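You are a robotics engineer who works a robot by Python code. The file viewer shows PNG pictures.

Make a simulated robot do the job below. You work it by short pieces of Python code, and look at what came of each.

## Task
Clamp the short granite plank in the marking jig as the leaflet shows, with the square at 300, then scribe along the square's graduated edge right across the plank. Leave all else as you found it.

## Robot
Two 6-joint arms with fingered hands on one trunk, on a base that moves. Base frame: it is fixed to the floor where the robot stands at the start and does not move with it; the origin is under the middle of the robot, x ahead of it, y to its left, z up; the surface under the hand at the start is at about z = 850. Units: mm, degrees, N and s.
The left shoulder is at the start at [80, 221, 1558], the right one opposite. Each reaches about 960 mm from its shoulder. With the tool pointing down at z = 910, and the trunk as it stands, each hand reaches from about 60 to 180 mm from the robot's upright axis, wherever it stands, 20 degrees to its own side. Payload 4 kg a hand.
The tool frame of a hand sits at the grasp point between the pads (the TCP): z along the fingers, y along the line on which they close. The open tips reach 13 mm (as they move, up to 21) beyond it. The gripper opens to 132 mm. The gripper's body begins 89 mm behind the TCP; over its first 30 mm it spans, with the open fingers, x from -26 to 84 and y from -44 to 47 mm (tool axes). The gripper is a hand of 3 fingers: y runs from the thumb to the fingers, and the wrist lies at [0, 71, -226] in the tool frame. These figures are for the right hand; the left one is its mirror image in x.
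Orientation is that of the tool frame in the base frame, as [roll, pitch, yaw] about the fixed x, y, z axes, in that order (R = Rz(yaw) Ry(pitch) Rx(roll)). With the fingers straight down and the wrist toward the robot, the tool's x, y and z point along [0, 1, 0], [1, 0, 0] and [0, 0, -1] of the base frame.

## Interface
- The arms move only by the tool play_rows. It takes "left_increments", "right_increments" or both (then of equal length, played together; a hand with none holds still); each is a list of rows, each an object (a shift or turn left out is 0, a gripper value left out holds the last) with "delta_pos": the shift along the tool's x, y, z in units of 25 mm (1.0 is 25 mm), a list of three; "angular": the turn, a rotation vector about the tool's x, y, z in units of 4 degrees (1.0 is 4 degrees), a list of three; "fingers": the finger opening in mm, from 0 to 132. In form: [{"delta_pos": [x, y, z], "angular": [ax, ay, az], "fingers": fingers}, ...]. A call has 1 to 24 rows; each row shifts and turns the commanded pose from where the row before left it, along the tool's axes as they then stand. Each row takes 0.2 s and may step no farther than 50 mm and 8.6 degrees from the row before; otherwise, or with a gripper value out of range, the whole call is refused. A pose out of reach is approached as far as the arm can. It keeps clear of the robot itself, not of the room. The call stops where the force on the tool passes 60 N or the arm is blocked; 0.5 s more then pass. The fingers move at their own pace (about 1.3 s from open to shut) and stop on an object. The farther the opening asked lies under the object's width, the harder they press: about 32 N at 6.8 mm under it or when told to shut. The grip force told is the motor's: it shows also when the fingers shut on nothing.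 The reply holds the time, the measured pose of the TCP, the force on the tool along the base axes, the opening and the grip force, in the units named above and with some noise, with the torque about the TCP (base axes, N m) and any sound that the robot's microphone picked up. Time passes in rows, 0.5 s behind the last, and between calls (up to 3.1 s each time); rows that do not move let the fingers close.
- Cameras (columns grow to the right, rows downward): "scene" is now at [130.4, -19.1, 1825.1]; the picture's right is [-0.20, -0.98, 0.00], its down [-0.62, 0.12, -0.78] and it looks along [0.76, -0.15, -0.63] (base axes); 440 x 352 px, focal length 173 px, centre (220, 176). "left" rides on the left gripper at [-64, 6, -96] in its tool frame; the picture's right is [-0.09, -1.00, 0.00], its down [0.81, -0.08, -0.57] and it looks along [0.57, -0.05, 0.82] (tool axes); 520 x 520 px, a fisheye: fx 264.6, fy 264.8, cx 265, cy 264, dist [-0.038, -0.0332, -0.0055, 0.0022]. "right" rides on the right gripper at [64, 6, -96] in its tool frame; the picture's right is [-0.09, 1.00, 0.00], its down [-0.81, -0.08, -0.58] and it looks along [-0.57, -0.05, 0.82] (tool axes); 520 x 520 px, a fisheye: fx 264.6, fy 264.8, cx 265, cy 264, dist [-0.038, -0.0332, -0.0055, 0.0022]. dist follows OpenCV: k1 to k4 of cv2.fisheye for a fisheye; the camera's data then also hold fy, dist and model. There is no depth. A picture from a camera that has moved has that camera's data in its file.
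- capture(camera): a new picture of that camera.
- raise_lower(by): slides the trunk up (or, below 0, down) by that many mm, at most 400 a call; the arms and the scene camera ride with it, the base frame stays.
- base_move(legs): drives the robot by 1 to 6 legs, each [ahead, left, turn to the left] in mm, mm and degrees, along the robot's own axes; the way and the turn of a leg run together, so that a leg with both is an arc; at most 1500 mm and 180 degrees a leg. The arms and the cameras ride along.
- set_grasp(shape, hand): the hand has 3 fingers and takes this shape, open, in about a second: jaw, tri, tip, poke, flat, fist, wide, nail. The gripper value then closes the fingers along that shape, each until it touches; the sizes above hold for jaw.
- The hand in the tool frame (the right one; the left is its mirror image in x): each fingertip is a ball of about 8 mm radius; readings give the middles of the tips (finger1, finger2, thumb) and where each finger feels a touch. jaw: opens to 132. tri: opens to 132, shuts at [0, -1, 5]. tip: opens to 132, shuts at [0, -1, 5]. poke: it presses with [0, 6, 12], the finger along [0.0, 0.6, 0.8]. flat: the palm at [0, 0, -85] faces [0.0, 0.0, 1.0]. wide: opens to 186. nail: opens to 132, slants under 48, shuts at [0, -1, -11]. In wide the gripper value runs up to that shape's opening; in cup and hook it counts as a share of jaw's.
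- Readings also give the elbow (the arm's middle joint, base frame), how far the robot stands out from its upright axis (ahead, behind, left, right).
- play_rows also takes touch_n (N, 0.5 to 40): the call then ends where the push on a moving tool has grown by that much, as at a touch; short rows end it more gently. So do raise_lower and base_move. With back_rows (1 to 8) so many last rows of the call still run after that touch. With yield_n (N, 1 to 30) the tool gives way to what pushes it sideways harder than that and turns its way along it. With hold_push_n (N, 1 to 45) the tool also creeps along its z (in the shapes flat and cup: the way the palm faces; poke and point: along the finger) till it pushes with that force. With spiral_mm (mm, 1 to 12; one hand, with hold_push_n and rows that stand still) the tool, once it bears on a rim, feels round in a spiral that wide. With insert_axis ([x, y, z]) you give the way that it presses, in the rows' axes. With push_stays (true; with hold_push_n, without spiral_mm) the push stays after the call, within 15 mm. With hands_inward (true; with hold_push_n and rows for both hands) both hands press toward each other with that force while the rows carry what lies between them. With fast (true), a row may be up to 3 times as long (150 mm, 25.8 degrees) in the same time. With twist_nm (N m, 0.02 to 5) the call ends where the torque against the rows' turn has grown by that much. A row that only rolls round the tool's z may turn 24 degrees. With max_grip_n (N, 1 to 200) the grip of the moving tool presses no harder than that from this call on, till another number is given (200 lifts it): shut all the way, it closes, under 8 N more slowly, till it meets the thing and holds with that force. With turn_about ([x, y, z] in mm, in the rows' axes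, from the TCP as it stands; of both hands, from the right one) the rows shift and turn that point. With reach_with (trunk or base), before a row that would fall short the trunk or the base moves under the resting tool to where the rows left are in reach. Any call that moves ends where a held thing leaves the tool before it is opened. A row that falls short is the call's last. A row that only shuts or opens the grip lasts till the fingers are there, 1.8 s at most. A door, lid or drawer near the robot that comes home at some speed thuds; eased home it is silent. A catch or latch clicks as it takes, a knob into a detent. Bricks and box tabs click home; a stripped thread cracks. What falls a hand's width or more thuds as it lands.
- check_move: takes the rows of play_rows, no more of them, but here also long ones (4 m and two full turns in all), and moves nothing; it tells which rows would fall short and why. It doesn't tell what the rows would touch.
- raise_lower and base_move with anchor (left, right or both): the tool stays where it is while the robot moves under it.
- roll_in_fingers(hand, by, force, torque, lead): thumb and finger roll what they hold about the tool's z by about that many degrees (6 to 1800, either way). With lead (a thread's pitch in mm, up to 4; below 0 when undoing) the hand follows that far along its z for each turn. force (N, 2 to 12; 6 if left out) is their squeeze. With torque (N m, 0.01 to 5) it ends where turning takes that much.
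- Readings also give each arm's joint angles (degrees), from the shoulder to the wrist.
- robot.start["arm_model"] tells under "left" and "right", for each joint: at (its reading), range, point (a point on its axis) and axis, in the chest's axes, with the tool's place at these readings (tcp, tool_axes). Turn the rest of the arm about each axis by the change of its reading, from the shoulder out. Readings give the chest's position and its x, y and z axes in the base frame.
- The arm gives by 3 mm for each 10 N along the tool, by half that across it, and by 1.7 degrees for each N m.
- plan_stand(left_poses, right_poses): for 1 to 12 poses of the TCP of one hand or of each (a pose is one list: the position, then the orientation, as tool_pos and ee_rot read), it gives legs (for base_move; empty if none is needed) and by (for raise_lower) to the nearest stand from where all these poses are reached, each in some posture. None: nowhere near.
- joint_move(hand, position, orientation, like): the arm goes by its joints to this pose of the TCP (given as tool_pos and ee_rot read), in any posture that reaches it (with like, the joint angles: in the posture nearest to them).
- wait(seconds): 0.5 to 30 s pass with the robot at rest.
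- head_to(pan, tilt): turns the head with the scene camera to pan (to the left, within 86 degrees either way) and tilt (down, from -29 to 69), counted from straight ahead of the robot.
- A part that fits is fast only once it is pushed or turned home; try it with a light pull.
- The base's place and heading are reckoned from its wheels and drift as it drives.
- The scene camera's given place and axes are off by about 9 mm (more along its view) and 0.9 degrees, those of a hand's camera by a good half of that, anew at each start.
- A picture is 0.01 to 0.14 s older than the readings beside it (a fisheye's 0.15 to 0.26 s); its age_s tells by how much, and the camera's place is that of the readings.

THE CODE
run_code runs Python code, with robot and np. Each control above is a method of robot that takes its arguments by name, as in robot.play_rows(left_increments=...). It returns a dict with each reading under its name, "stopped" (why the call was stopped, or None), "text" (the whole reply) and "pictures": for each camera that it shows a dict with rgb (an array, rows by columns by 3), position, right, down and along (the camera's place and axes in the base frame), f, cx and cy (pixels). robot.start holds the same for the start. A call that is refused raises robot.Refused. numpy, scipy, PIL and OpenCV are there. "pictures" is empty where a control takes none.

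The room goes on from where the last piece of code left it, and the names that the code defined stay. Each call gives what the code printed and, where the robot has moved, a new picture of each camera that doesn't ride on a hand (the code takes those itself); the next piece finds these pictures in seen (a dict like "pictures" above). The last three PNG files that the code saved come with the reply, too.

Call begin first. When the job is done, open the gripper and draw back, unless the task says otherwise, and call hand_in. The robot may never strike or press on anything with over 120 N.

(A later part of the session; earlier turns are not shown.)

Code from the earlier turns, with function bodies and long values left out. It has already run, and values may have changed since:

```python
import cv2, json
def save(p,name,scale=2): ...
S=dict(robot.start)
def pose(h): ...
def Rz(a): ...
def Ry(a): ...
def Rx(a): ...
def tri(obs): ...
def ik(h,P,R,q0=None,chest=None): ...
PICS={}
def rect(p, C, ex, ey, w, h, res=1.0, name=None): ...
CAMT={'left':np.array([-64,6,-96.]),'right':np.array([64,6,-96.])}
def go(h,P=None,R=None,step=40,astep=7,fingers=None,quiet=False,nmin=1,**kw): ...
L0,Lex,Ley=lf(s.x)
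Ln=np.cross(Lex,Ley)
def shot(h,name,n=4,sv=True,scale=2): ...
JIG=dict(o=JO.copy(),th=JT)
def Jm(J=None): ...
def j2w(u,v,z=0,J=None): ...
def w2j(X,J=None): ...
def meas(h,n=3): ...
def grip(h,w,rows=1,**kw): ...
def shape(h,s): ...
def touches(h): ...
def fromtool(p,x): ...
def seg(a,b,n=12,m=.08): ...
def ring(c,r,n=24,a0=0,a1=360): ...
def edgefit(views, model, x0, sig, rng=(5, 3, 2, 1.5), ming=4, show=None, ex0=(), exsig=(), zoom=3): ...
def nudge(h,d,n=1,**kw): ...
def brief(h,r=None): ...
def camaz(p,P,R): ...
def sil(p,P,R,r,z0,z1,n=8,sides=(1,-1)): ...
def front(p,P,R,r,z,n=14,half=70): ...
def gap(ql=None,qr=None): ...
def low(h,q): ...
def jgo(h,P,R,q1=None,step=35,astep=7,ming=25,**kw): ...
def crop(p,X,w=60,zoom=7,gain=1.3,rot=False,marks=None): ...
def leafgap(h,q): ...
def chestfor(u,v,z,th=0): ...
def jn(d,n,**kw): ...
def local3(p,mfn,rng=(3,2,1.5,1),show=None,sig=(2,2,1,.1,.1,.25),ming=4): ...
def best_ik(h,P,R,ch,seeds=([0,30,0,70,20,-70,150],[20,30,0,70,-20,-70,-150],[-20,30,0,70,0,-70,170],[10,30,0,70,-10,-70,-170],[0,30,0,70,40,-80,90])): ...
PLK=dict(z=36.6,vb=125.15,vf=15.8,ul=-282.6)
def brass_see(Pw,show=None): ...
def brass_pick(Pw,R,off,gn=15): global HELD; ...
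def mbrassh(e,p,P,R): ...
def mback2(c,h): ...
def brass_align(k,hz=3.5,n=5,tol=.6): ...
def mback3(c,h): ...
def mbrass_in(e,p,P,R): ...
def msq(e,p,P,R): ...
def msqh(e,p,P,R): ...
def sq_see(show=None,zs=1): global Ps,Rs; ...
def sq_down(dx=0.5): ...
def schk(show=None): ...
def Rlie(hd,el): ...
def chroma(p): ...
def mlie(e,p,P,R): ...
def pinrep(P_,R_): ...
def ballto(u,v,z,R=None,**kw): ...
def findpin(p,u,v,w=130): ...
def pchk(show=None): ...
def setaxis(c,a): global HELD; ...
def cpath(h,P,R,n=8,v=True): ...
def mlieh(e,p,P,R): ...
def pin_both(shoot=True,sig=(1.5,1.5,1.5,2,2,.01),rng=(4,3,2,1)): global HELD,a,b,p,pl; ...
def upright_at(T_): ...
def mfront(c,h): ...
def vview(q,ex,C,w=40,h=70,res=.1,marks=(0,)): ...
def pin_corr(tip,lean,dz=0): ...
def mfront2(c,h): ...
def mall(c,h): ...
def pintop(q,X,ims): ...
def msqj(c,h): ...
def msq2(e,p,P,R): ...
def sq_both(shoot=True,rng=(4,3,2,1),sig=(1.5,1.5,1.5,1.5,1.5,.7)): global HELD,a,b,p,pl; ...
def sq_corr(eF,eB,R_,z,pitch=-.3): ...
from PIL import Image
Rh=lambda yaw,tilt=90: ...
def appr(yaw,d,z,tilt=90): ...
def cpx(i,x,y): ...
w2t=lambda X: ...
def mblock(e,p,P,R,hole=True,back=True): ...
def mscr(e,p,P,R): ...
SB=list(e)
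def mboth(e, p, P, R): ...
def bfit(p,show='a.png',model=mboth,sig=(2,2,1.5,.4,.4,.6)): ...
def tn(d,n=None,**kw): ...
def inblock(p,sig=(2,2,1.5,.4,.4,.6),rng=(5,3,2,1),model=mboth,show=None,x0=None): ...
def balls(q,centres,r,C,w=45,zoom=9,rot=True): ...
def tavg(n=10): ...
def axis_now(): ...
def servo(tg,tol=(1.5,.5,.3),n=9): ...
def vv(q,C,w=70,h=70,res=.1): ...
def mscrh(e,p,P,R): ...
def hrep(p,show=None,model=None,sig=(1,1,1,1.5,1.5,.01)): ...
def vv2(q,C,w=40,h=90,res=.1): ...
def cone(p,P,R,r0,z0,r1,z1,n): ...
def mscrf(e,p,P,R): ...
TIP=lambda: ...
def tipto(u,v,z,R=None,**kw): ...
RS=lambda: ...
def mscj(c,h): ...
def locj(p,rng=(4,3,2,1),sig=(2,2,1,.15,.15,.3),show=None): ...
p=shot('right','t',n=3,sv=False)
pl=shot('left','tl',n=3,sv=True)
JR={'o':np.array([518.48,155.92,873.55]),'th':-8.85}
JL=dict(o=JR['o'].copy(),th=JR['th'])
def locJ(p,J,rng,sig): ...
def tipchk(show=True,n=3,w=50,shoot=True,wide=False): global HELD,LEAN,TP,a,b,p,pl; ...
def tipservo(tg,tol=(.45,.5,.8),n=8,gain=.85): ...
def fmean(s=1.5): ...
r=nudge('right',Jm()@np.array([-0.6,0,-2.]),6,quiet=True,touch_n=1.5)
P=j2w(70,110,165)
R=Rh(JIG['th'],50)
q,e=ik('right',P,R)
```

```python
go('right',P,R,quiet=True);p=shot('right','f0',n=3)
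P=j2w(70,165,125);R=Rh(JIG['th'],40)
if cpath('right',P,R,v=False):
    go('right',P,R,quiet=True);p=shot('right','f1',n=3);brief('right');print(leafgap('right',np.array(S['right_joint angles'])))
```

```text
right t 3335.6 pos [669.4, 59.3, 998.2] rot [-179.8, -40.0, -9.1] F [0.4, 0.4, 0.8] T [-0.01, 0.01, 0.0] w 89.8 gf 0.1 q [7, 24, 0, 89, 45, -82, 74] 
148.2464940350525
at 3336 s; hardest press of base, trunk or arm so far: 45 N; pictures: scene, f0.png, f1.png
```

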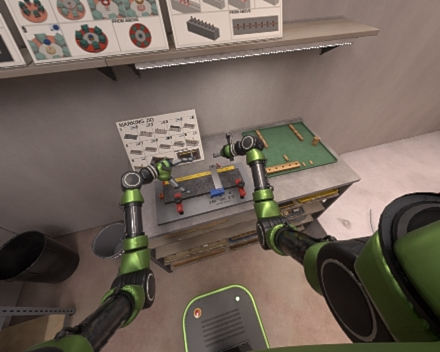

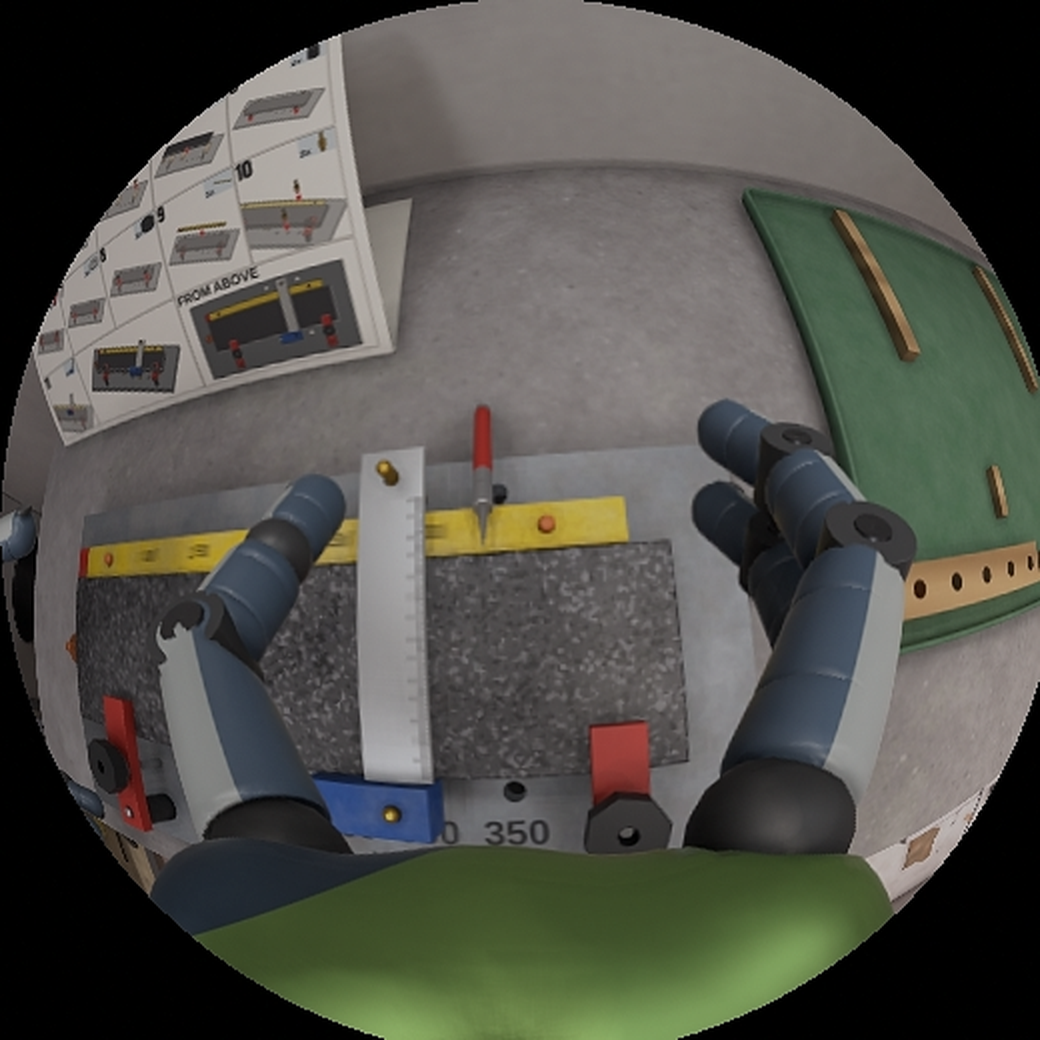

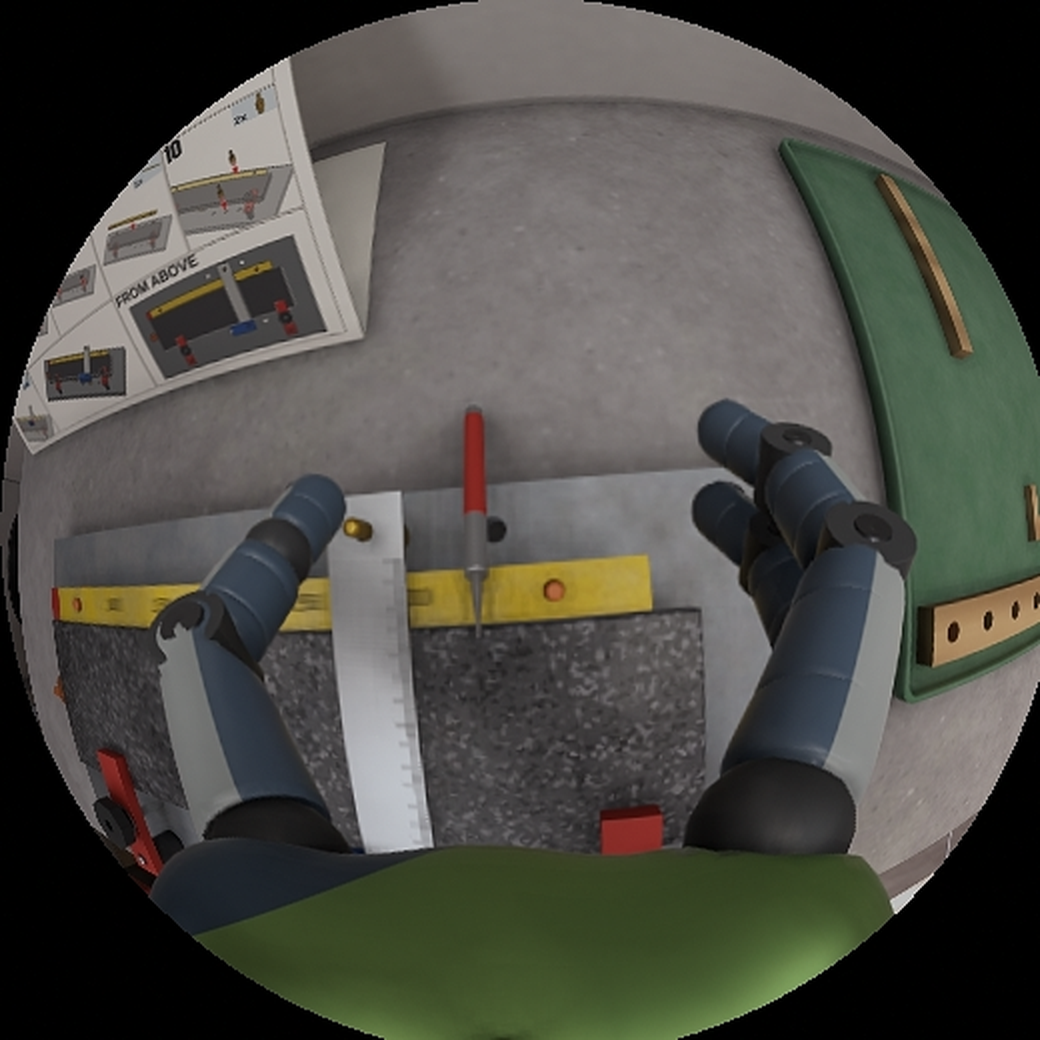

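```python
P=j2w(40,70,175);R=Rh(JIG['th'],45)
go('right',P,R,quiet=True)
ims=[]
for sh,ws in (('nail',(48,24,10,0)),('jaw',(10,)),('flat',(10,)),('fist',(10,)),('tip',(10,))):
    shape('right',sh)
    for w in ws:
        grip('right',w,2,quiet=True,max_grip_n=10);q=shot('right','t',n=3,sv=False);print(sh,w,S['right_grip_width'],q['tips'].round(1).tolist())
        im=np.ascontiguousarray(crop(q,fromtool(q,[0,0,-10]),95,zoom=2,gain=1.5));cv2.putText(im,f'{sh} {w}',(5,20),0,.6,(0,255,255),2);ims.append(im)
Image.fromarray(np.vstack([np.hstack(ims[:4]),np.hstack(ims[4:])])).save('a.png')
```

```text
nail 48 48.5 [[11.6, 32.0, -10.4], [-13.4, 32.6, -9.9], [0.2, -32.2, -12.4]]
nail 24 24.3 [[11.7, 20.3, -11.1], [-11.6, 20.2, -10.8], [-0.2, -20.5, -11.7]]
nail 10 9.4 [[12.3, 12.9, -11.2], [-12.4, 13.3, -11.3], [0.7, -14.1, -12.4]]
nail 0 0.0 [[12.1, 4.3, -11.7], [-11.7, 3.7, -11.3], [0.0, -3.2, -14.9]]
jaw 10 10.6 [[12.1, 13.2, 4.8], [-11.9, 12.8, 5.4], [0.1, -13.4, 4.3]]
flat 10 0.1 [[12.1, 24.9, 15.8], [-12.0, 23.4, 15.5], [-0.2, 24.3, 0.9]]
fist 10 0.1 [[11.6, -33.7, -76.6], [-12.2, -34.6, -77.2], [0.0, 1.8, 5.9]]
tip 10 0.1 [[11.3, -24.9, -20.1], [-12.8, -26.0, -20.0], [0.1, -2.6, 1.5]]
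at 3382 s; hardest press of base, trunk or arm so far: 45 N; pictures: scene, a.png
```

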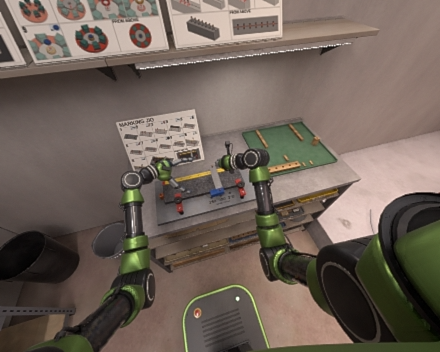

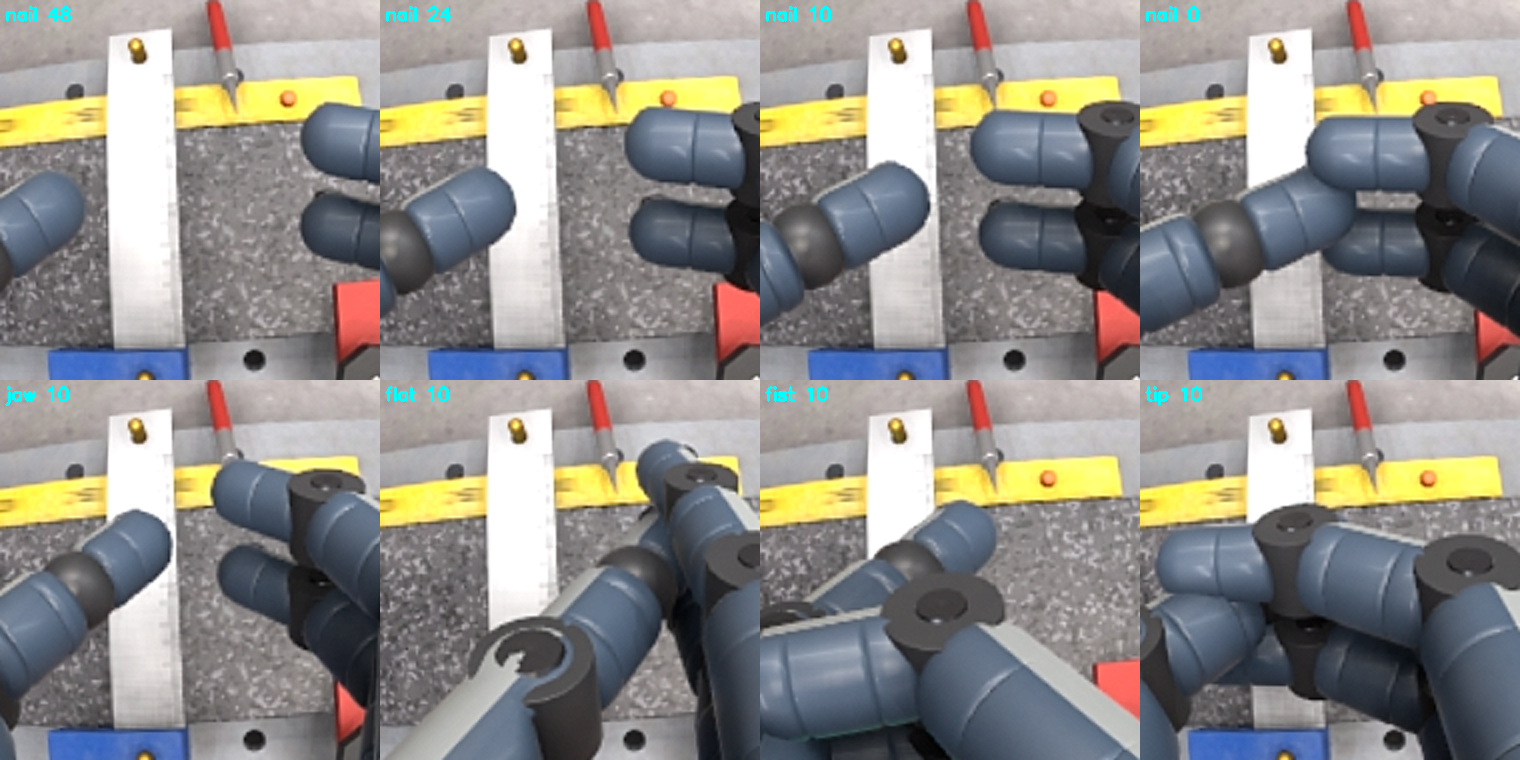

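```python
grip('right',132,8,quiet=True,max_grip_n=30);print(S['right_fingertips'],S['right_grip_width'])
shape('right','jaw');grip('right',120,4,quiet=True);q=shot('right','t',n=2);print(q['tips'].round(1).tolist(),S['right_grip_width'])
```

```text
[[12.4, 73.4, 5.3], [-11.9, 73.2, 5.0], [0.6, -74.9, 4.8]] 131.5
[[11.9, 68.4, 5.0], [-12.4, 67.3, 5.2], [0.0, -69.2, 4.3]] 118.6
at 3391 s; hardest press of base, trunk or arm so far: 45 N; pictures: scene, t.png
```

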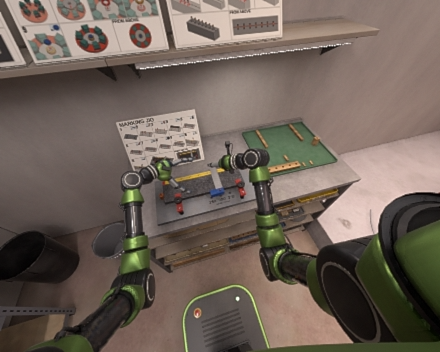

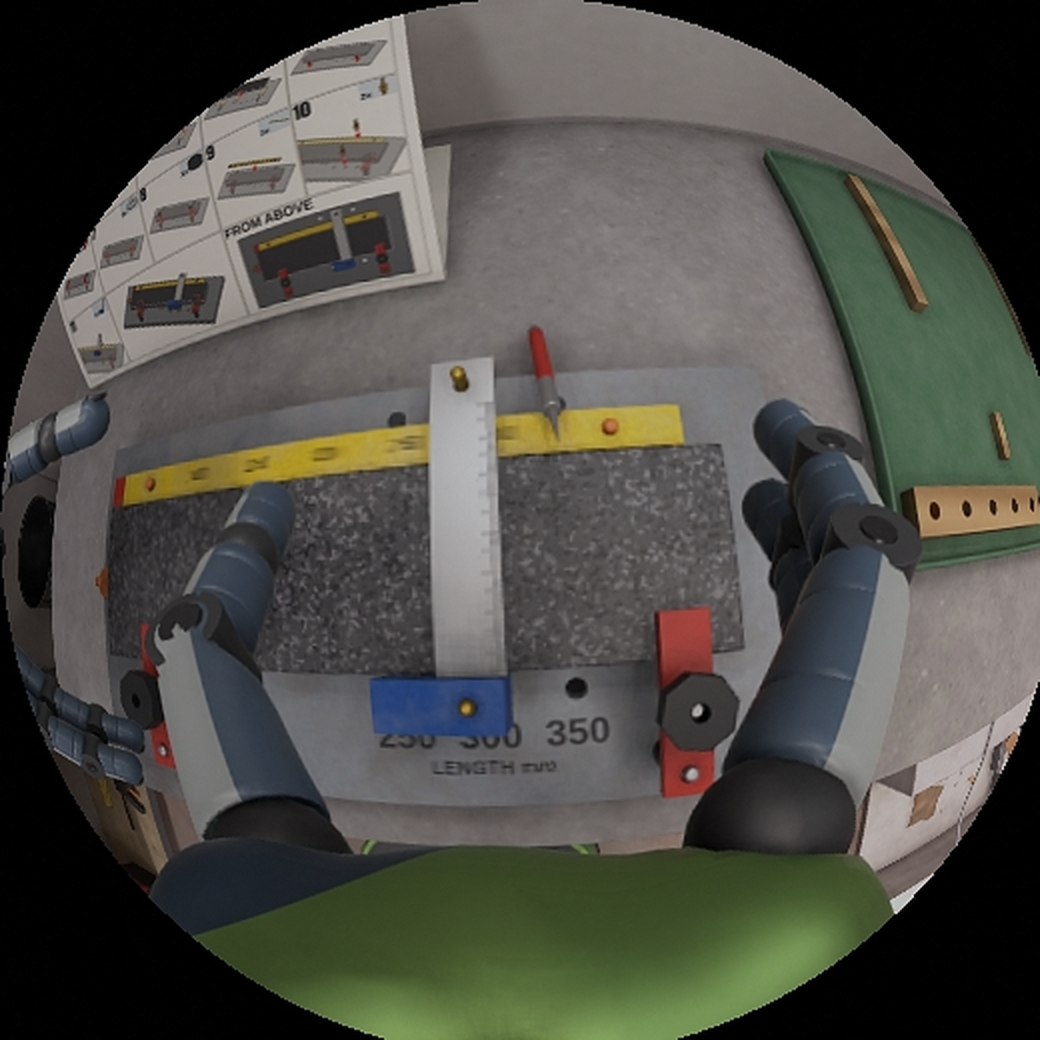

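```python
PL,RL=pose('left');CL=PL+RL@CAMT['left'];print(w2j(PL),w2j(CL),(Jm().T@RL).round(2))
qr=np.array(S['right_joint angles']);w_old=S['right_grip_width'];S['right_grip_width']=14
for dist in (130,160):
  for off in ((0,0,0),):
    d=RL@np.array([.45,0,.89]);d/=np.linalg.norm(d);M=CL+d*dist
    for sgn in (1,-1):
      for ang in range(0,360,20):
        x=d*sgn;e1=np.cross(x,[0,0,1]);e1/=np.linalg.norm(e1);e2=np.cross(x,e1);z=np.cos(np.radians(ang))*e1+np.sin(np.radians(ang))*e2;R=np.array([x,np.cross(z,x),z]).T
        for s in (qr,[10,10,0,100,60,-70,140],[10,10,0,100,60,-70,-20]):
            q,e=ik('right',M,R,s)
            if e<1: print(dist,sgn,ang,np.round(q),'gap',round(gap(qr=q)),'low',round(low('right',q)),(Jm().T@z).round(2));break
S['right_grip_width']=w_old
```

```text
[-134.38   42.25  163.45] [-246.     71.17  170.65] [[ 0.49 -0.3   0.82]
 [-0.51 -0.86 -0.02]
 [ 0.71 -0.41 -0.57]]
130 1 40 [ -11.   53.    0.   45.   15. -102. -153.] gap -32 low 983 [-0.31 -0.71 -0.63]
130 1 60 [ -14.   40.    0.   75.    5. -101. -149.] gap -15 low 997 [-0.29 -0.44 -0.85]
130 1 80 [ -18.   29.    0.   94.   -7.  -92. -147.] gap -10 low 995 [-0.23 -0.12 -0.97]
130 1 100 [ -24.   19.    0.  105.  -23.  -79. -142.] gap -8 low 990 [-0.14  0.22 -0.97]
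130 1 120 [-30.  10.   0. 109. 136.  63.  51.] gap -26 low 986 [-0.04  0.53 -0.85]
130 1 140 [-36.   4.   0. 105. 105.  53.  77.] gap -35 low 976 [ 0.07  0.77 -0.63]
130 1 160 [-40.   3.   0.  93.  71.  58. 107.] gap -34 low 956 [ 0.17  0.93 -0.34]
130 1 180 [-40.   7.   0.  74.  46.  75. 128.] gap -31 low 895 [ 0.25  0.97 -0.  ]
130 1 200 [-37.  20.   0.  44.  30. 102. 142.] gap -31 low 823 [0.3  0.89 0.34]
130 -1 0 [-37.   3.   0. 103. -34. -68.  59.] gap -31 low 947 [0.25 0.97 0.  ]
130 -1 20 [-32.   8.   0. 109. -14. -89.  46.] gap -22 low 963 [ 0.17  0.93 -0.34]
130 -1 40 [ -25.   17.    0.  107.    2. -109.   42.] gap -24 low 983 [ 0.07  0.77 -0.63]
130 -1 300 [ -36.   27.    0.   30. -127.  -74.  147.] gap -35 low 807 [0.29 0.44 0.85]
130 -1 320 [-39.  10.   0.  68. -99. -54. 116.] gap -33 low 875 [0.31 0.71 0.63]
130 -1 340 [-40.   4.   0.  89. -63. -54.  83.] gap -31 low 930 [0.3  0.89 0.34]
160 1 40 [  -9.   49.    0.   50.   14. -105. -155.] gap -11 low 977 [-0.31 -0.71 -0.63]
160 1 60 [ -11.   37.    0.   78.    6. -102. -151.] gap 1 low 991 [-0.29 -0.44 -0.85]
160 1 80 [ -15.   27.    0.   97.   -6.  -93. -149.] gap 18 low 989 [-0.23 -0.12 -0.97]
160 1 100 [ -21.   17.    0.  109.  -20.  -78. -144.] gap 11 low 984 [-0.14  0.22 -0.97]
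160 1 120 [-27.   7.   0. 113. 139.  61.  49.] gap -2 low 980 [-0.04  0.53 -0.85]
160 1 140 [-33.   1.   0. 108. 107.  51.  76.] gap -5 low 970 [ 0.07  0.77 -0.63]
160 1 160 [-37.  -1.   0.  97.  70.  55. 108.] gap -5 low 951 [ 0.17  0.93 -0.34]
160 1 180 [-37.   4.   0.  78.  45.  73. 130.] gap -13 low 889 [ 0.25  0.97 -0.  ]
160 1 200 [-34.  16.   0.  50.  30. 100. 143.] gap -14 low 818 [0.3  0.89 0.34]
160 -1 0 [-35.  -0.   0. 106. -33. -66.  57.] gap -28 low 942 [0.25 0.97 0.  ]
160 -1 20 [-29.   5.   0. 112. -13. -88.  44.] gap -7 low 957 [ 0.17  0.93 -0.34]
160 -1 40 [ -22.   14.    0.  110.    3. -110.   39.] gap 6 low 977 [ 0.07  0.77 -0.63]
160 -1 300 [ -33.   21.    0.   38. -129.  -71.  146.] gap -5 low 802 [0.29 0.44 0.85]
160 -1 320 [ -37.    6.    0.   72. -100.  -52.  116.] gap -4 low 869 [0.31 0.71 0.63]
160 -1 340 [-37.  -0.   0.  92. -63. -52.  82.] gap -19 low 925 [0.3  0.89 0.34]
at 3391 s; hardest press of base, trunk or arm so far: 45 N; pictures: none, as the robot has not moved
```

```python
grip('right',30,2,quiet=True)
best=None
for dist in (185,195,205):
    d=RL@np.array([.45,0,.89]);d/=np.linalg.norm(d);M=CL+d*dist
    for ang in (30,35,40,45):
        x=-d;e1=np.cross(x,[0,0,1]);e1/=np.linalg.norm(e1);e2=np.cross(x,e1);z=np.cos(np.radians(ang))*e1+np.sin(np.radians(ang))*e2;R=np.array([x,np.cross(z,x),z]).T
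        q,e=ik('right',M,R,qr)
        if e<1:
            g=min(gap(qr=qr+(q-qr)*t) for t in np.linspace(0,1,8));lo=min(low('right',qr+(q-qr)*t) for t in np.linspace(0,1,8));print(dist,ang,np.round(q),round(g),round(lo))
            if best is None and g>27 and lo>965: best=(M,R,q)
jgo('right',*best,quiet=True);ims=[]
for sh,ws in (('nail',(24,6)),('jaw',(6,))):
    shape('right',sh) if False else None
print(w2j(best[0]),gap())
```

```text
185 30 [-23.   7.   0. 115.  -4. -99.  38.] 18 962
185 35 [ -21.    9.    0.  114.   -0. -105.   37.] 23 967
185 40 [ -20.   12.    0.  113.    4. -110.   37.] 28 973
185 45 [ -18.   14.    0.  111.    7. -115.   37.] 31 978
195 30 [-22.   6.   0. 115.  -3. -99.  37.] 23 960
195 35 [ -20.    8.    0.  115.    0. -104.   36.] 29 965
195 40 [ -19.   11.    0.  113.    4. -110.   36.] 34 971
195 45 [ -17.   13.    0.  112.    7. -115.   36.] 39 976
205 30 [-21.   5.   0. 116.  -3. -99.  36.] 27 958
205 35 [ -19.    7.    0.  116.    1. -104.   35.] 32 963
205 40 [ -17.   10.    0.  114.    4. -110.   35.] 38 969
205 45 [ -16.   13.    0.  113.    8. -115.   35.] 44 975
[-70.12  26.09 135.18] 31.627046462280703
at 3396 s; hardest press of base, trunk or arm so far: 45 N; pictures: scene
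```

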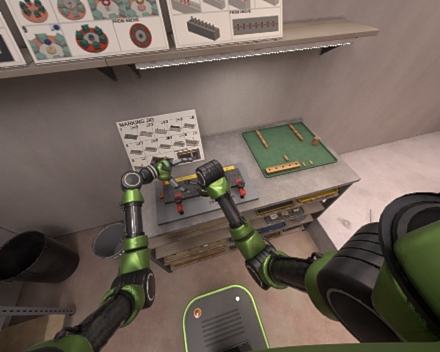

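```python
def prof(name):
    q=shot('left','tl',n=6,sv=False);P,R=pose('right');meas('right',3)
    im=np.ascontiguousarray(np.clip(rect(q,P+R@[0,0,-15],R[:,1],-R[:,2],100,70,.15)*1.3,0,255).astype(np.uint8));cv2.putText(im,name,(5,20),0,.6,(0,255,255),2);PICS['prof'+name]=q;print(name,S['right_fingertips']);return im
ims=[]
grip('right',24,2,quiet=True);ims.append(prof('jaw24'))
grip('right',6,2,quiet=True,max_grip_n=10);ims.append(prof('jaw6'))
w_old=S['right_grip_width'];S['right_grip_width']=132;g=gap();lo=low('right',np.array(S['right_joint angles']));S['right_grip_width']=w_old;print(g,lo)
if g>10 and lo>935:
    shape('right','nail');grip('right',24,2,quiet=True);ims.append(prof('nail24'));grip('right',6,2,quiet=True);ims.append(prof('nail6'))
    Image.fromarray(np.vstack([np.hstack(ims[:2]),np.hstack(ims[2:])])).save('a.png')
else: Image.fromarray(np.hstack(ims)).save('a.png')
```

```text
jaw24 [[12.1, 19.7, 5.2], [-12.8, 20.3, 4.7], [0.2, -21.6, 4.2]]
jaw6 [[12.4, 11.0, 4.8], [-11.1, 10.8, 5.2], [0.1, -12.2, 4.8]]
32.25813535368526 941.3610219032768
nail24 [[12.4, 20.0, -11.6], [-12.2, 19.9, -10.9], [0.4, -20.8, -11.9]]
nail6 [[12.0, 10.5, -10.9], [-11.7, 11.4, -10.5], [-0.5, -11.9, -11.9]]
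at 3421 s; hardest press of base, trunk or arm so far: 45 N; pictures: scene, a.png
```

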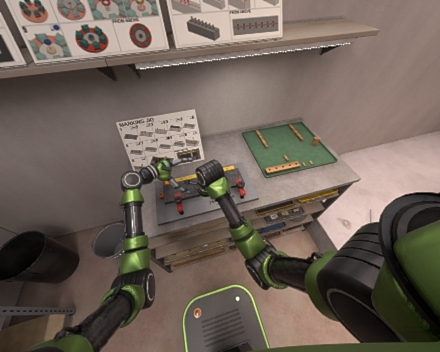

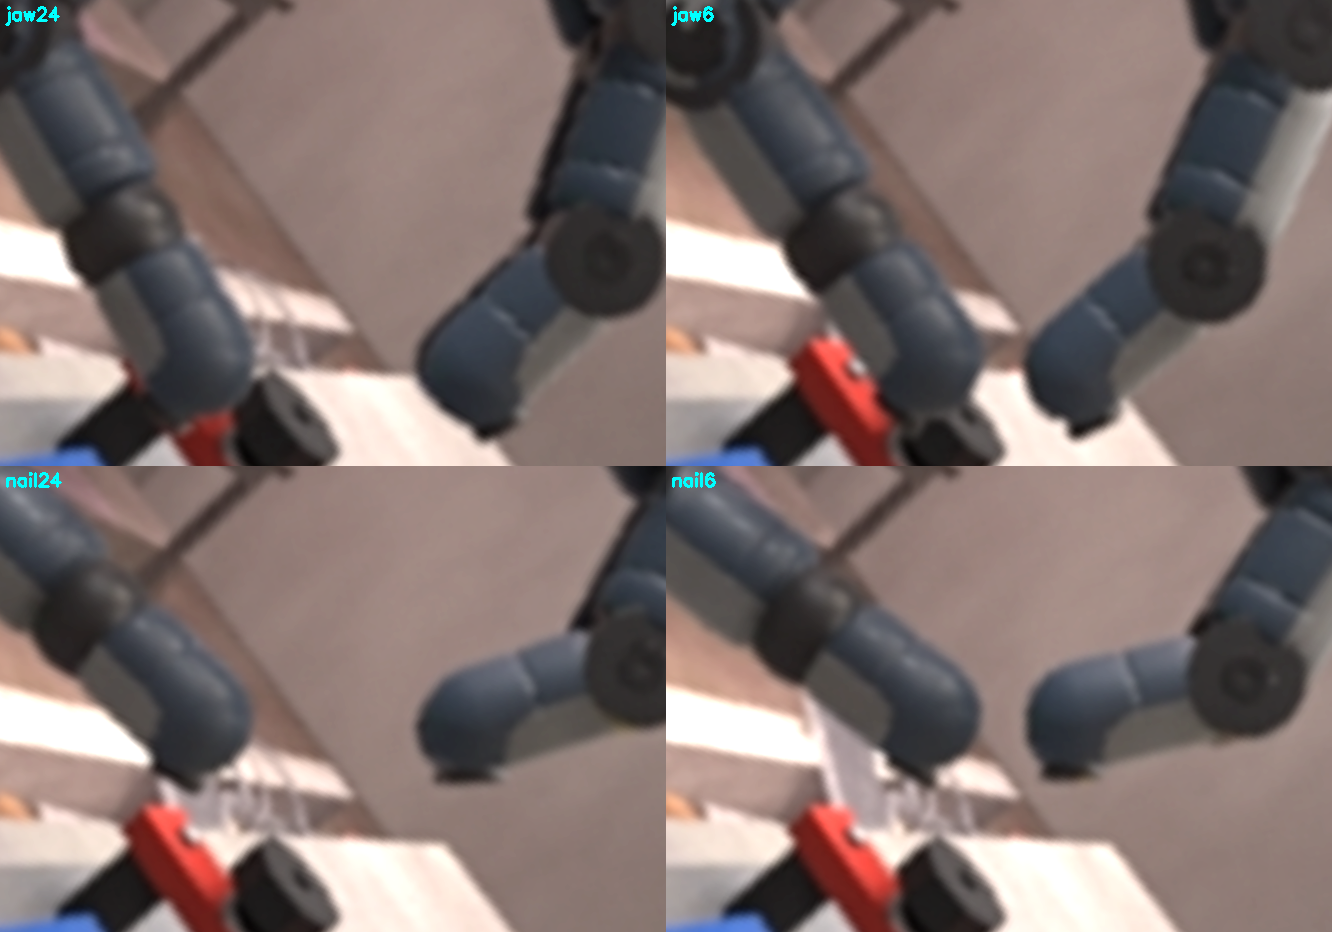

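```python
ims=[]
def prof(name):
    q=shot('left','tl',n=3,sv=False);P,R=pose('right')
    im=np.ascontiguousarray(np.clip(rect(q,P+R@[0,0,-25],R[:,1],-R[:,2],120,110,.3)*1.3,0,255).astype(np.uint8));cv2.putText(im,name,(5,20),0,.6,(0,255,255),2);print(name,S['right_grip_width'],S['right_grip_force'],S['right_fingertips']);return im
grip('right',100,2,quiet=True)
for sh in ('tip','tri'):
    shape('right',sh);grip('right',6,2,quiet=True);ims.append(prof(sh+'6'));grip('right',100,2,quiet=True)
shape('right','flat');ims.append(prof('flat set'))
for w in (132,60,20): grip('right',w,3,quiet=True);ims.append(prof('flat%d'%w))
grip('right',132,3,quiet=True);shape('right','jaw');grip('right',100,2,quiet=True);print(S['right_fingertips'])
Image.fromarray(np.vstack([np.hstack(ims[:3]),np.hstack(ims[3:])])).save('a.png')
```

```text
tip6 6.4 0.0 [[12.7, 10.6, 4.9], [-11.8, 11.0, 5.6], [-0.1, -11.9, 4.5]]
tri6 5.0 0.1 [[12.7, 11.3, 4.5], [-12.5, 11.0, 4.7], [-0.3, -12.2, 4.2]]
flat set 0.2 0.1 [[12.7, 25.9, 16.3], [-11.4, 27.0, 15.7], [0.1, 24.4, 0.3]]
flat132 0.2 0.0 [[12.7, 25.9, 16.3], [-11.4, 27.0, 15.7], [0.1, 24.4, 0.3]]
flat60 0.2 0.0 [[12.7, 25.9, 16.3], [-11.4, 27.0, 15.7], [0.1, 24.4, 0.3]]
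flat20 0.2 0.0 [[12.7, 25.9, 16.3], [-11.4, 27.0, 15.7], [0.1, 24.4, 0.3]]
[[11.7, 57.7, 4.4], [-12.4, 58.0, 4.8], [-0.2, -59.7, 4.9]]
at 3464 s; hardest press of base, trunk or arm so far: 45 N; pictures: scene, a.png
```

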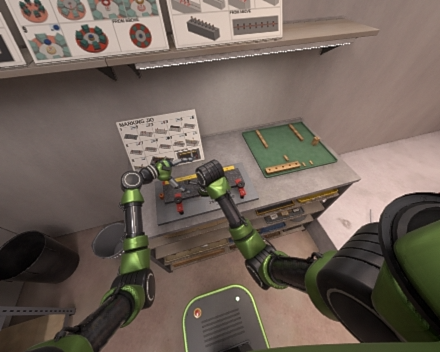

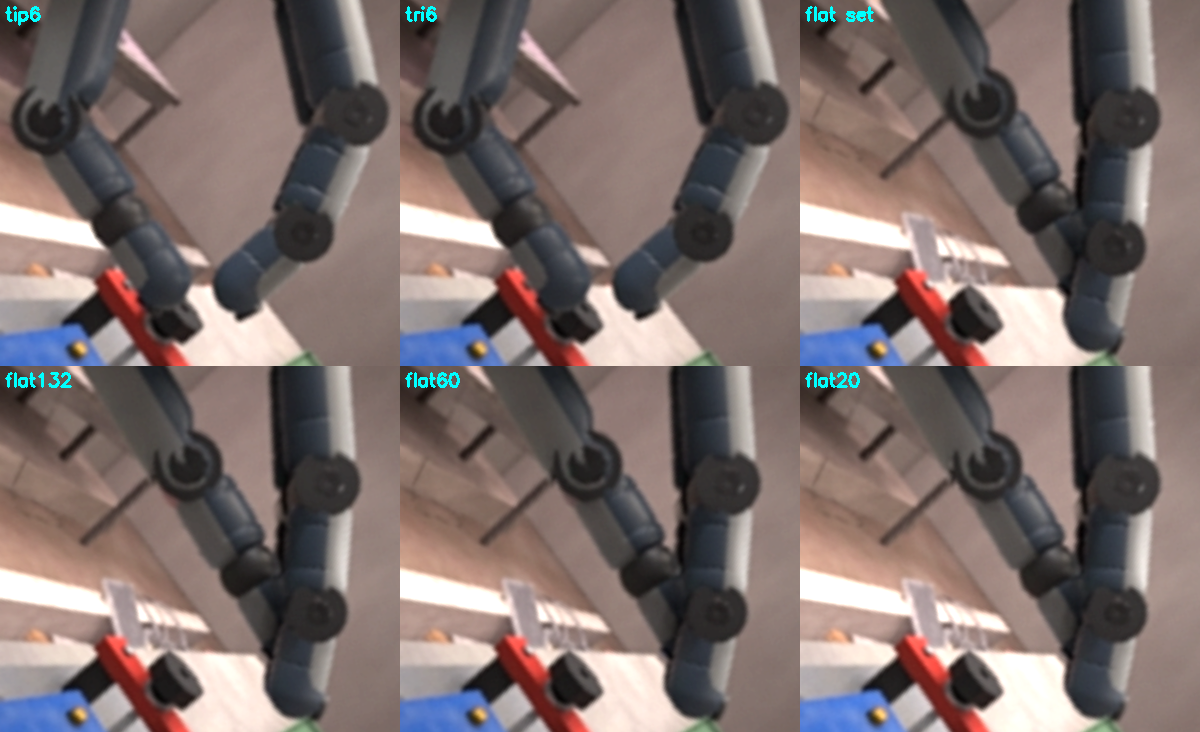

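```python
grip('right',60,1,quiet=True)
jgo('right',j2w(40,70,175),Rh(JIG['th'],45),np.array([5,8,0,108,46,-80,70.]),quiet=True)
def mfar(c,h):
    z=PLK['z'];zb=38.8
    Mo=np.vstack([seg((-18.2,60,zb),(-18.2,180,zb),20,.02),seg((17.6,60,zb-1),(17.6,180,zb-1),20,.02),seg((-18,183.5,zb),(17.5,183.5,zb),6),seg((-200,149,33),(-24,149,33),30,.01),seg((56,149,33),(115,149,33),14,.02),seg((24,149,33),(36,149,33),3),seg((-200,125.15,z),(-24,125.15,z),30,.01),seg((54,125.15,z),(115,125.15,z),14,.02),seg((60,189.9,0),(186,189.9,0),20),seg((-200,189.9,0),(-40,189.9,0),20),seg((188.1,60,0),(188.1,186,0),16),seg((137.2,60,z),(137.2,120,z),10),ring((78,137.7,39),4.3,10)])
    return Mo
VF=[]
for k in ('f0','f1'):
    q=local3(PICS[k],mfar,rng=(4,3,2,1),sig=(2,2,1,.05,.05,.1));print(q['nfeat'],q['position']);VF.append(q)
pl=shot('left','tl',n=4,sv=False);b=locJ(pl,JL,(5,3,2,1),(2,2,1.5,.2,.2,.2));JIG['o']=JR['o'].copy();JIG['th']=JR['th']
tp,e1=tri([(VF[0],483.5/2,546/2),(VF[1],478.5/2,638/2)]);cp,e2=tri([(VF[0],482.5/2,407/2),(VF[1],474/2,408/2)]);print(tp,cp,e1,e2,np.linalg.norm(tp-cp))
Image.fromarray(np.hstack([crop(VF[0],(tp+cp)/2,60,zoom=4),crop(VF[1],(tp+cp)/2,80,zoom=3),crop(b,(tp+cp)/2,48,zoom=5,rot=True)])).save('a.png')
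```

```text
175 inl 146 [ 81.33  63.25 282.09]
158 inl 120 [ 85.91 139.75 247.2 ]
[ 50.35 122.13  57.69] [ 41.46 236.08 -19.1 ] [array([0.3, 0. ]), array([-0.3, -0. ])] [array([-0.3, -0. ]), array([0.3, 0. ])] 137.70490673343392
at 3474 s; hardest press of base, trunk or arm so far: 45 N; pictures: scene, a.png
```

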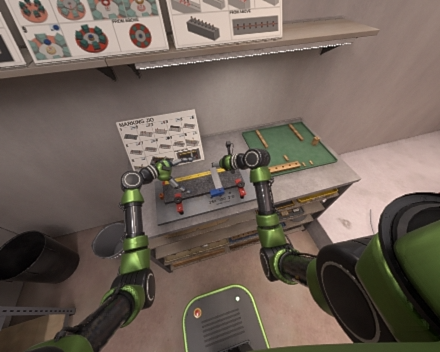

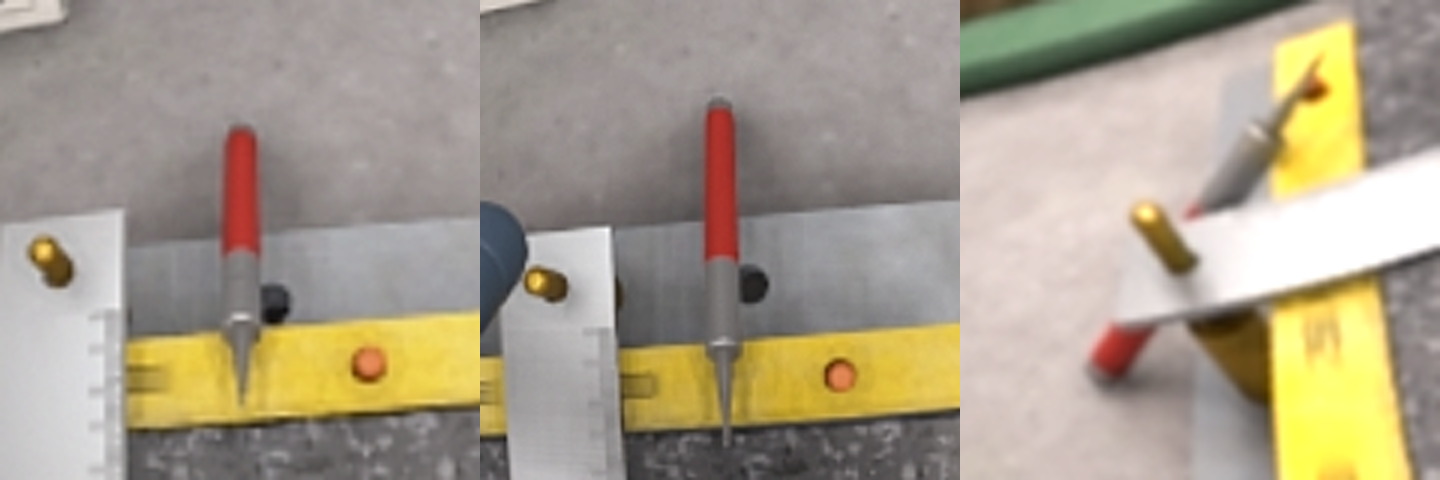

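```python
def mlie(e,p,P,R):
    r,c,b_=SB;az,d=camaz(p,P,R)
    if p['hand']=='right': return np.vstack([sil(p,P,R,r,-c-2,-b_+2,24),front(p,P,R,r,-c,6,50),front(p,P,R,r,-b_,8,55),sil(p,P,R,4.7,-78,-102,8),cone(p,P,R,2.5,-108,1.03,-126,8)])
    return np.vstack([sil(p,P,R,r,-c-1,-c-16,6),front(p,P,R,r,-c,6,50),sil(p,P,R,4.7,-78,-102,8),front(p,P,R,r,-b_,5,30),cone(p,P,R,2.5,-108,1.03,-126,8)])
def frame(z):
    z=z/np.linalg.norm(z);x=np.cross([0,1,0] if abs(z[1])<.5 else [0,0,1],z);x/=np.linalg.norm(x);return np.array([x,np.cross(z,x),z]).T
Rr=frame(cp-tp);Pr=tp+Rr[:,2]*133.7
Pr,Rr,e=edgefit(VF+[b],mlie,(Pr,Rr),(3,3,3,3,3,.001),rng=(4,3,2,1),ming=3,show='a.png',zoom=5)
AX=Rr[:,2];print('top',Pr,'tip',Pr-AX*133.7,'axis',AX,np.degrees(np.arcsin(AX[2])))
for s in (60,70,78,90,100): print(s,Pr-AX*(133.7-s))
print(w2j(L0),Jm().T@Lex,Jm().T@Ley,Jm().T@Ln)
```

```text
fit n 214 inl 182 x [ 0.87 -0.62  0.23  0.04  0.24 -0.  ] sd [0.06 0.14 0.14 0.09 0.05 0.  ]
top [ 40.86 232.55 -17.5 ] tip [ 50.05 121.99  57.13] axis [-0.07  0.83 -0.56] -33.9306175324844
60 [ 45.93 171.61  23.63]
70 [ 45.24 179.87  18.05]
78 [ 44.69 186.49  13.59]
90 [ 43.87 196.41   6.89]
100 [ 43.18 204.68   1.31]
[-234.97  331.19  109.83] [1.   0.02 0.  ] [-0.01  0.51  0.86] [ 0.02 -0.86  0.52]
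at 3474 s; hardest press of base, trunk or arm so far: 45 N; pictures: a.png
```

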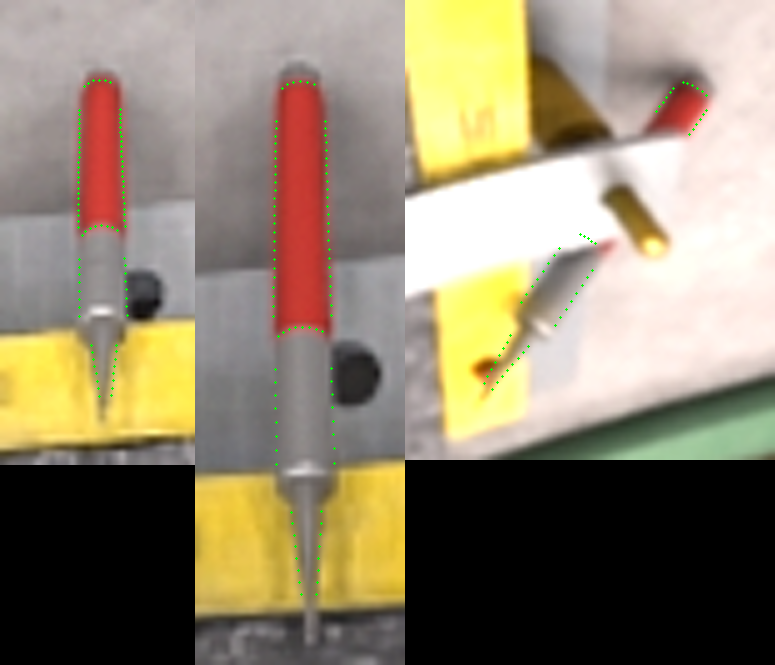

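```python
def Rgrip(phi,flip=False):
    x=AX.copy();z=np.array([0,0,-1.]);z-=x*(z@x);z/=np.linalg.norm(z)
    R=np.array([x,np.cross(z,x),z]).T@Rx(phi)
    return R@Rz(180) if flip else R
G=Pr-AX*(133.7-68)
seeds2=([0,30,0,70,20,-90,150],[20,40,0,50,0,-100,90],[-20,40,0,50,30,-100,100],[-20,40,0,50,60,-100,100],[10,30,0,70,-10,-70,-100],[0,30,0,70,-150,80,-50])
print([ (phi,(Rgrip(phi)[:,2]).round(2)) for phi in (-20,20)])
for phi in (0,15,30):
  R=Jm()@Rgrip(phi);P=j2w(*G)-R@[0,0,5]
  for bu in (-150,0,150,300):
    for bz in (1530,1585):
        o=best_ik('right',P,R,chestfor(bu,-425,bz),seeds2)
        if o: print(phi,bu,bz,o)
```

```text
[(-20, array([ 0.38, -0.49, -0.78])), (20, array([-0.3 , -0.55, -0.78]))]
at 3474 s; hardest press of base, trunk or arm so far: 45 N; pictures: none, as the robot has not moved
```

```python
import itertools,time
def chestR(th): return Rz(JIG['th']+th)
R=Jm()@Rgrip(15);P=j2w(*G)-R@[0,0,5]
for bu in (-150,0,150,300,400):
    q,e=ik('right',P,R,[0,40,0,50,20,-100,120],chestfor(bu,-410,1585));print(bu,np.round(q),round(e,1))
```

```text
-150 [  8.  44.   0.  12.  46. -85.  78.] 67.9
0 [ -6.  44.   0.  12.  55. -76.  85.] 66.3
150 [-19.  45.   0.  12.  63. -64.  90.] 83.4
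300 [-32.  46.   0.  12.  71. -50.  93.] 120.1
400 [-39.  48.   0.  12.  76. -40.  93.] 155.6
at 3474 s; hardest press of base, trunk or arm so far: 45 N; pictures: none, as the robot has not moved
```

```python
def reach(R,P,ch,seeds_):
    best=(1e9,None)
    for s in seeds_:
        q,e=ik('right',P,R,s,ch)
        if e<best[0]: best=(e,q)
    return best
t0=time.time()
for flip in (False,True):
  for phi in (0,15,30):
    for dp in (0,8,15):
        R=Jm()@Rgrip(phi)@Ry(dp)@(Rz(180) if flip else np.eye(3));P=j2w(*G)-R@[0,0,-8];out=[]
        for bu in (-200,-50,100,250):
            for bz in (1400,1450,1500,1550):
                e,q=reach(R,P,chestfor(bu,-410,bz),([0,45,0,30,40,-100,-90 if flip else 90],))
                out.append((round(e,1),bu,bz,np.round(q).astype(int).tolist()))
        print(flip,phi,dp,sorted(out)[0],sum(o[0]<1 for o in out))
print(time.time()-t0)
```

```text
False 0 0 (np.float64(0.0), -200, 1400, [8, 61, 0, 3, 33, -103, 86]) 2
False 0 8 (np.float64(0.0), -200, 1450, [8, 46, 0, 29, 35, -106, 87]) 5
False 0 15 (np.float64(0.0), -200, 1400, [9, 35, 0, 58, 39, -116, 94]) 8
False 15 0 (np.float64(0.0), -50, 1400, [-1, 48, 0, 27, 55, -104, 103]) 1
False 15 8 (np.float64(0.0), -200, 1400, [13, 42, 0, 40, 50, -114, 95]) 4
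False 15 15 (np.float64(0.0), -200, 1400, [14, 36, 0, 54, 52, -113, 96]) 7
False 30 0 (np.float64(0.0), -50, 1400, [4, 47, 0, 24, 67, -102, 101]) 1
False 30 8 (np.float64(0.0), -200, 1400, [18, 44, 0, 31, 62, -111, 94]) 5
False 30 15 (np.float64(0.0), -200, 1400, [19, 36, 0, 48, 64, -110, 97]) 8
True 0 0 (np.float64(0.0), -200, 1400, [-5, 45, 0, 36, -43, -109, -107]) 1
True 0 8 (np.float64(0.0), -200, 1400, [-5, 37, 0, 53, -43, -110, -107]) 3
True 0 15 (np.float64(0.0), -200, 1400, [-5, 32, 0, 64, -43, -109, -106]) 5
True 15 0 (np.float64(0.0), -200, 1400, [0, 47, 0, 33, -30, -110, -106]) 1
True 15 8 (np.float64(0.0), -200, 1400, [0, 39, 0, 52, -30, -112, -105]) 4
True 15 15 (np.float64(0.0), -200, 1400, [1, 33, 0, 63, -30, -112, -103]) 6
True 30 0 (np.float64(0.0), -200, 1400, [6, 51, 0, 26, -17, -108, -104]) 2
True 30 8 (np.float64(0.0), -200, 1400, [6, 40, 0, 48, -16, -113, -102]) 5
True 30 15 (np.float64(0.0), -200, 1400, [6, 35, 0, 60, -16, -114, -100]) 7
14.454893589019775
at 3474 s; hardest press of base, trunk or arm so far: 45 N; pictures: none, as the robot has not moved
```

```python
def fspheres(w):
    d=(w-6)/2;o=[]
    def chain(pts,x):
        for (a,ra),(b,rb) in zip(pts[:-1],pts[1:]):
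            for t in np.linspace(0,1,6): c=np.array(a)*(1-t)+np.array(b)*t;o.append(([x,c[0],c[1]],ra*(1-t)+rb*t))
    for x in (12.2,-12.2):
        chain([((11.3+d,5),8),((29.2+d*.95,-10.5),9.5),((43+d*.6,-43),10.5),((35,-90),13)],x);o.append(([x,12.5+d,13.2],2))
    chain([((-12+d*-1,4.3),8),((-26-d*.95,-14),9.5),((-46-d*.6,-42.5),11),((-30,-90),14)],0);o.append(([0,-16-d,12.5],2))
    o+=[([64,6,-100],26),([45,12,-125],22),([0,0,-120],46),([0,0,-170],46),([0,71,-226],58)]
    return np.array([a for a,r in o]),np.array([r for a,r in o])
BOX=dict(plate=((-332,-70,-20),(188,190,0)),table=((-900,-110,-60),(900,900,-20)),blade=((-18,14,36.6),(18,184,39)),rule=((-283,126,29),(119,149.3,33)),pin=((-9,159,0),(9,177,36)),pint=((-4,164,36),(4,172,56)),plank=((-283,15.8,16),(137,125.2,36.6)),stop=((70,130,0),(86,146,39)),leaf=((-450,250,-20),(0,520,260)))
def clear(P,R,w):
    c,r=fspheres(w);W=P+c@R.T
    return {k:float((np.linalg.norm(np.maximum(np.maximum(np.array(lo)-W,W-np.array(hi)),0),axis=1)-r).min()) for k,(lo,hi) in BOX.items()}
for phi in (0,8,15,22):
    for s in (62,66,70,74):
        R=Rgrip(phi);P=Pr-AX*(133.7-s)-R@[0,0,4.5];c=clear(P,R,20);c2=clear(P,R,6)
        print(phi,s,{k:round(min(v,c2[k]),1) for k,v in c.items() if min(v,c2[k])<12})
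```

```text
0 62 {'plate': 6.5, 'blade': -9.5, 'rule': 6.5, 'pin': -4.0, 'pint': 2.7, 'stop': 11.1, 'leaf': -8.3}
0 66 {'plate': 4.3, 'blade': -8.5, 'rule': 10.0, 'pin': -1.7, 'pint': 5.1, 'leaf': -8.6}
0 70 {'plate': 2.0, 'blade': -4.8, 'pin': 1.2, 'pint': 8.0, 'leaf': -8.8}
0 74 {'plate': -0.2, 'blade': -0.8, 'pin': 3.9, 'pint': 11.3, 'leaf': -9.1}
8 62 {'plate': 4.3, 'blade': -9.2, 'rule': 5.7, 'pin': 0.6, 'pint': 6.5, 'stop': 9.8, 'leaf': 11.7}
8 66 {'plate': 2.1, 'blade': -8.2, 'rule': 9.3, 'pin': 2.1, 'pint': 8.8, 'leaf': 11.2}
8 70 {'plate': -0.2, 'blade': -4.2, 'pin': 4.4, 'pint': 11.5, 'leaf': 10.8}
8 74 {'plate': -2.0, 'blade': -0.2, 'pin': 7.0, 'leaf': 10.5}
15 62 {'plate': 2.5, 'blade': -6.6, 'rule': 5.1, 'pin': 4.3, 'pint': 10.0, 'stop': 8.7}
15 66 {'plate': 0.3, 'blade': -6.0, 'rule': 8.9, 'pin': 5.4, 'stop': 11.9}
15 70 {'plate': -1.9, 'blade': -3.0, 'pin': 7.4}
15 74 {'plate': -3.0, 'blade': 0.6, 'pin': 9.6}
22 62 {'plate': 1.0, 'blade': -3.0, 'rule': 4.6, 'pin': 7.5, 'stop': 7.5}
22 66 {'plate': -1.3, 'blade': -2.8, 'rule': 8.5, 'pin': 8.5, 'stop': 10.9}
22 70 {'plate': -2.8, 'blade': -1.0, 'pin': 10.0}
22 74 {'plate': -5.0, 'blade': 2.0, 'pin': 10.6}
at 3474 s; hardest press of base, trunk or arm so far: 45 N; pictures: none, as the robot has not moved
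```

```python
for nm,(A,B) in dict(corner=((393,350),(361,339)),rear=((411,199),(385,143))).items():
    X,e=tri([(VF[0],A[0]/2,A[1]/2),(VF[1],B[0]/2,B[1]/2)]);print(nm,X,e)
BOX['table']=((-900,-110,-60),(900,900,-21));BOX['leaf']=((-450,255,-20),(-5,520,260))
for phi in (4,8,12):
    for s in (104,108,112):
        R=Rgrip(phi);P=Pr-AX*(133.7-s)-R@[0,0,4.5];c=clear(P,R,18);c2=clear(P,R,6)
        Rw=Jm()@R;Pw=j2w(*P);out=[]
        for bu in (-200,-130,-60):
            for bz in (1300,1340,1380):
                e,q=reach(Rw,Pw,chestfor(bu,-412,bz),([0,45,0,30,40,-100,90],))
                if e<.5: out.append((bu,bz,int(q[3]),int(q[5])))
        print(phi,s,{k:round(min(v,c2[k]),1) for k,v in c.items() if min(v,c2[k])<14},out)
```

```text
corner [-17.   278.52   1.32] [array([-0.6, -0.3]), array([0.7, 0.3])]
rear [-19.21 462.4   -3.55] [array([-0.2, -0.2]), array([0.3, 0.2])]
4 104 {'plate': 1.4, 'table': 3.0, 'leaf': 0.7} [(-200, 1300, 17, -115), (-130, 1300, 28, -115), (-60, 1300, 27, -111)]
4 108 {'plate': 3.7, 'table': 0.8, 'leaf': -0.8} [(-130, 1300, 22, -113), (-60, 1300, 21, -108)]
4 112 {'plate': 6.7, 'table': -1.5, 'leaf': -3.3} [(-130, 1300, 12, -109)]
8 104 {'plate': 0.4, 'table': 2.0, 'leaf': 3.9} [(-130, 1300, 27, -114), (-60, 1300, 28, -110)]
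8 108 {'plate': 3.1, 'table': -0.3, 'leaf': 1.8} [(-130, 1300, 21, -112), (-60, 1300, 23, -109)]
8 112 {'plate': 6.3, 'table': -2.0, 'leaf': -0.2} [(-60, 1300, 12, -105)]
12 104 {'plate': -0.5, 'table': 1.0, 'leaf': 6.7} [(-130, 1300, 26, -114), (-60, 1300, 29, -110)]
12 108 {'plate': 2.3, 'table': -1.2, 'leaf': 4.1} [(-130, 1300, 20, -112), (-60, 1300, 25, -108)]
12 112 {'plate': 5.6, 'table': -2.6, 'leaf': 1.9} [(-60, 1300, 17, -106)]
at 3474 s; hardest press of base, trunk or arm so far: 45 N; pictures: none, as the robot has not moved
```

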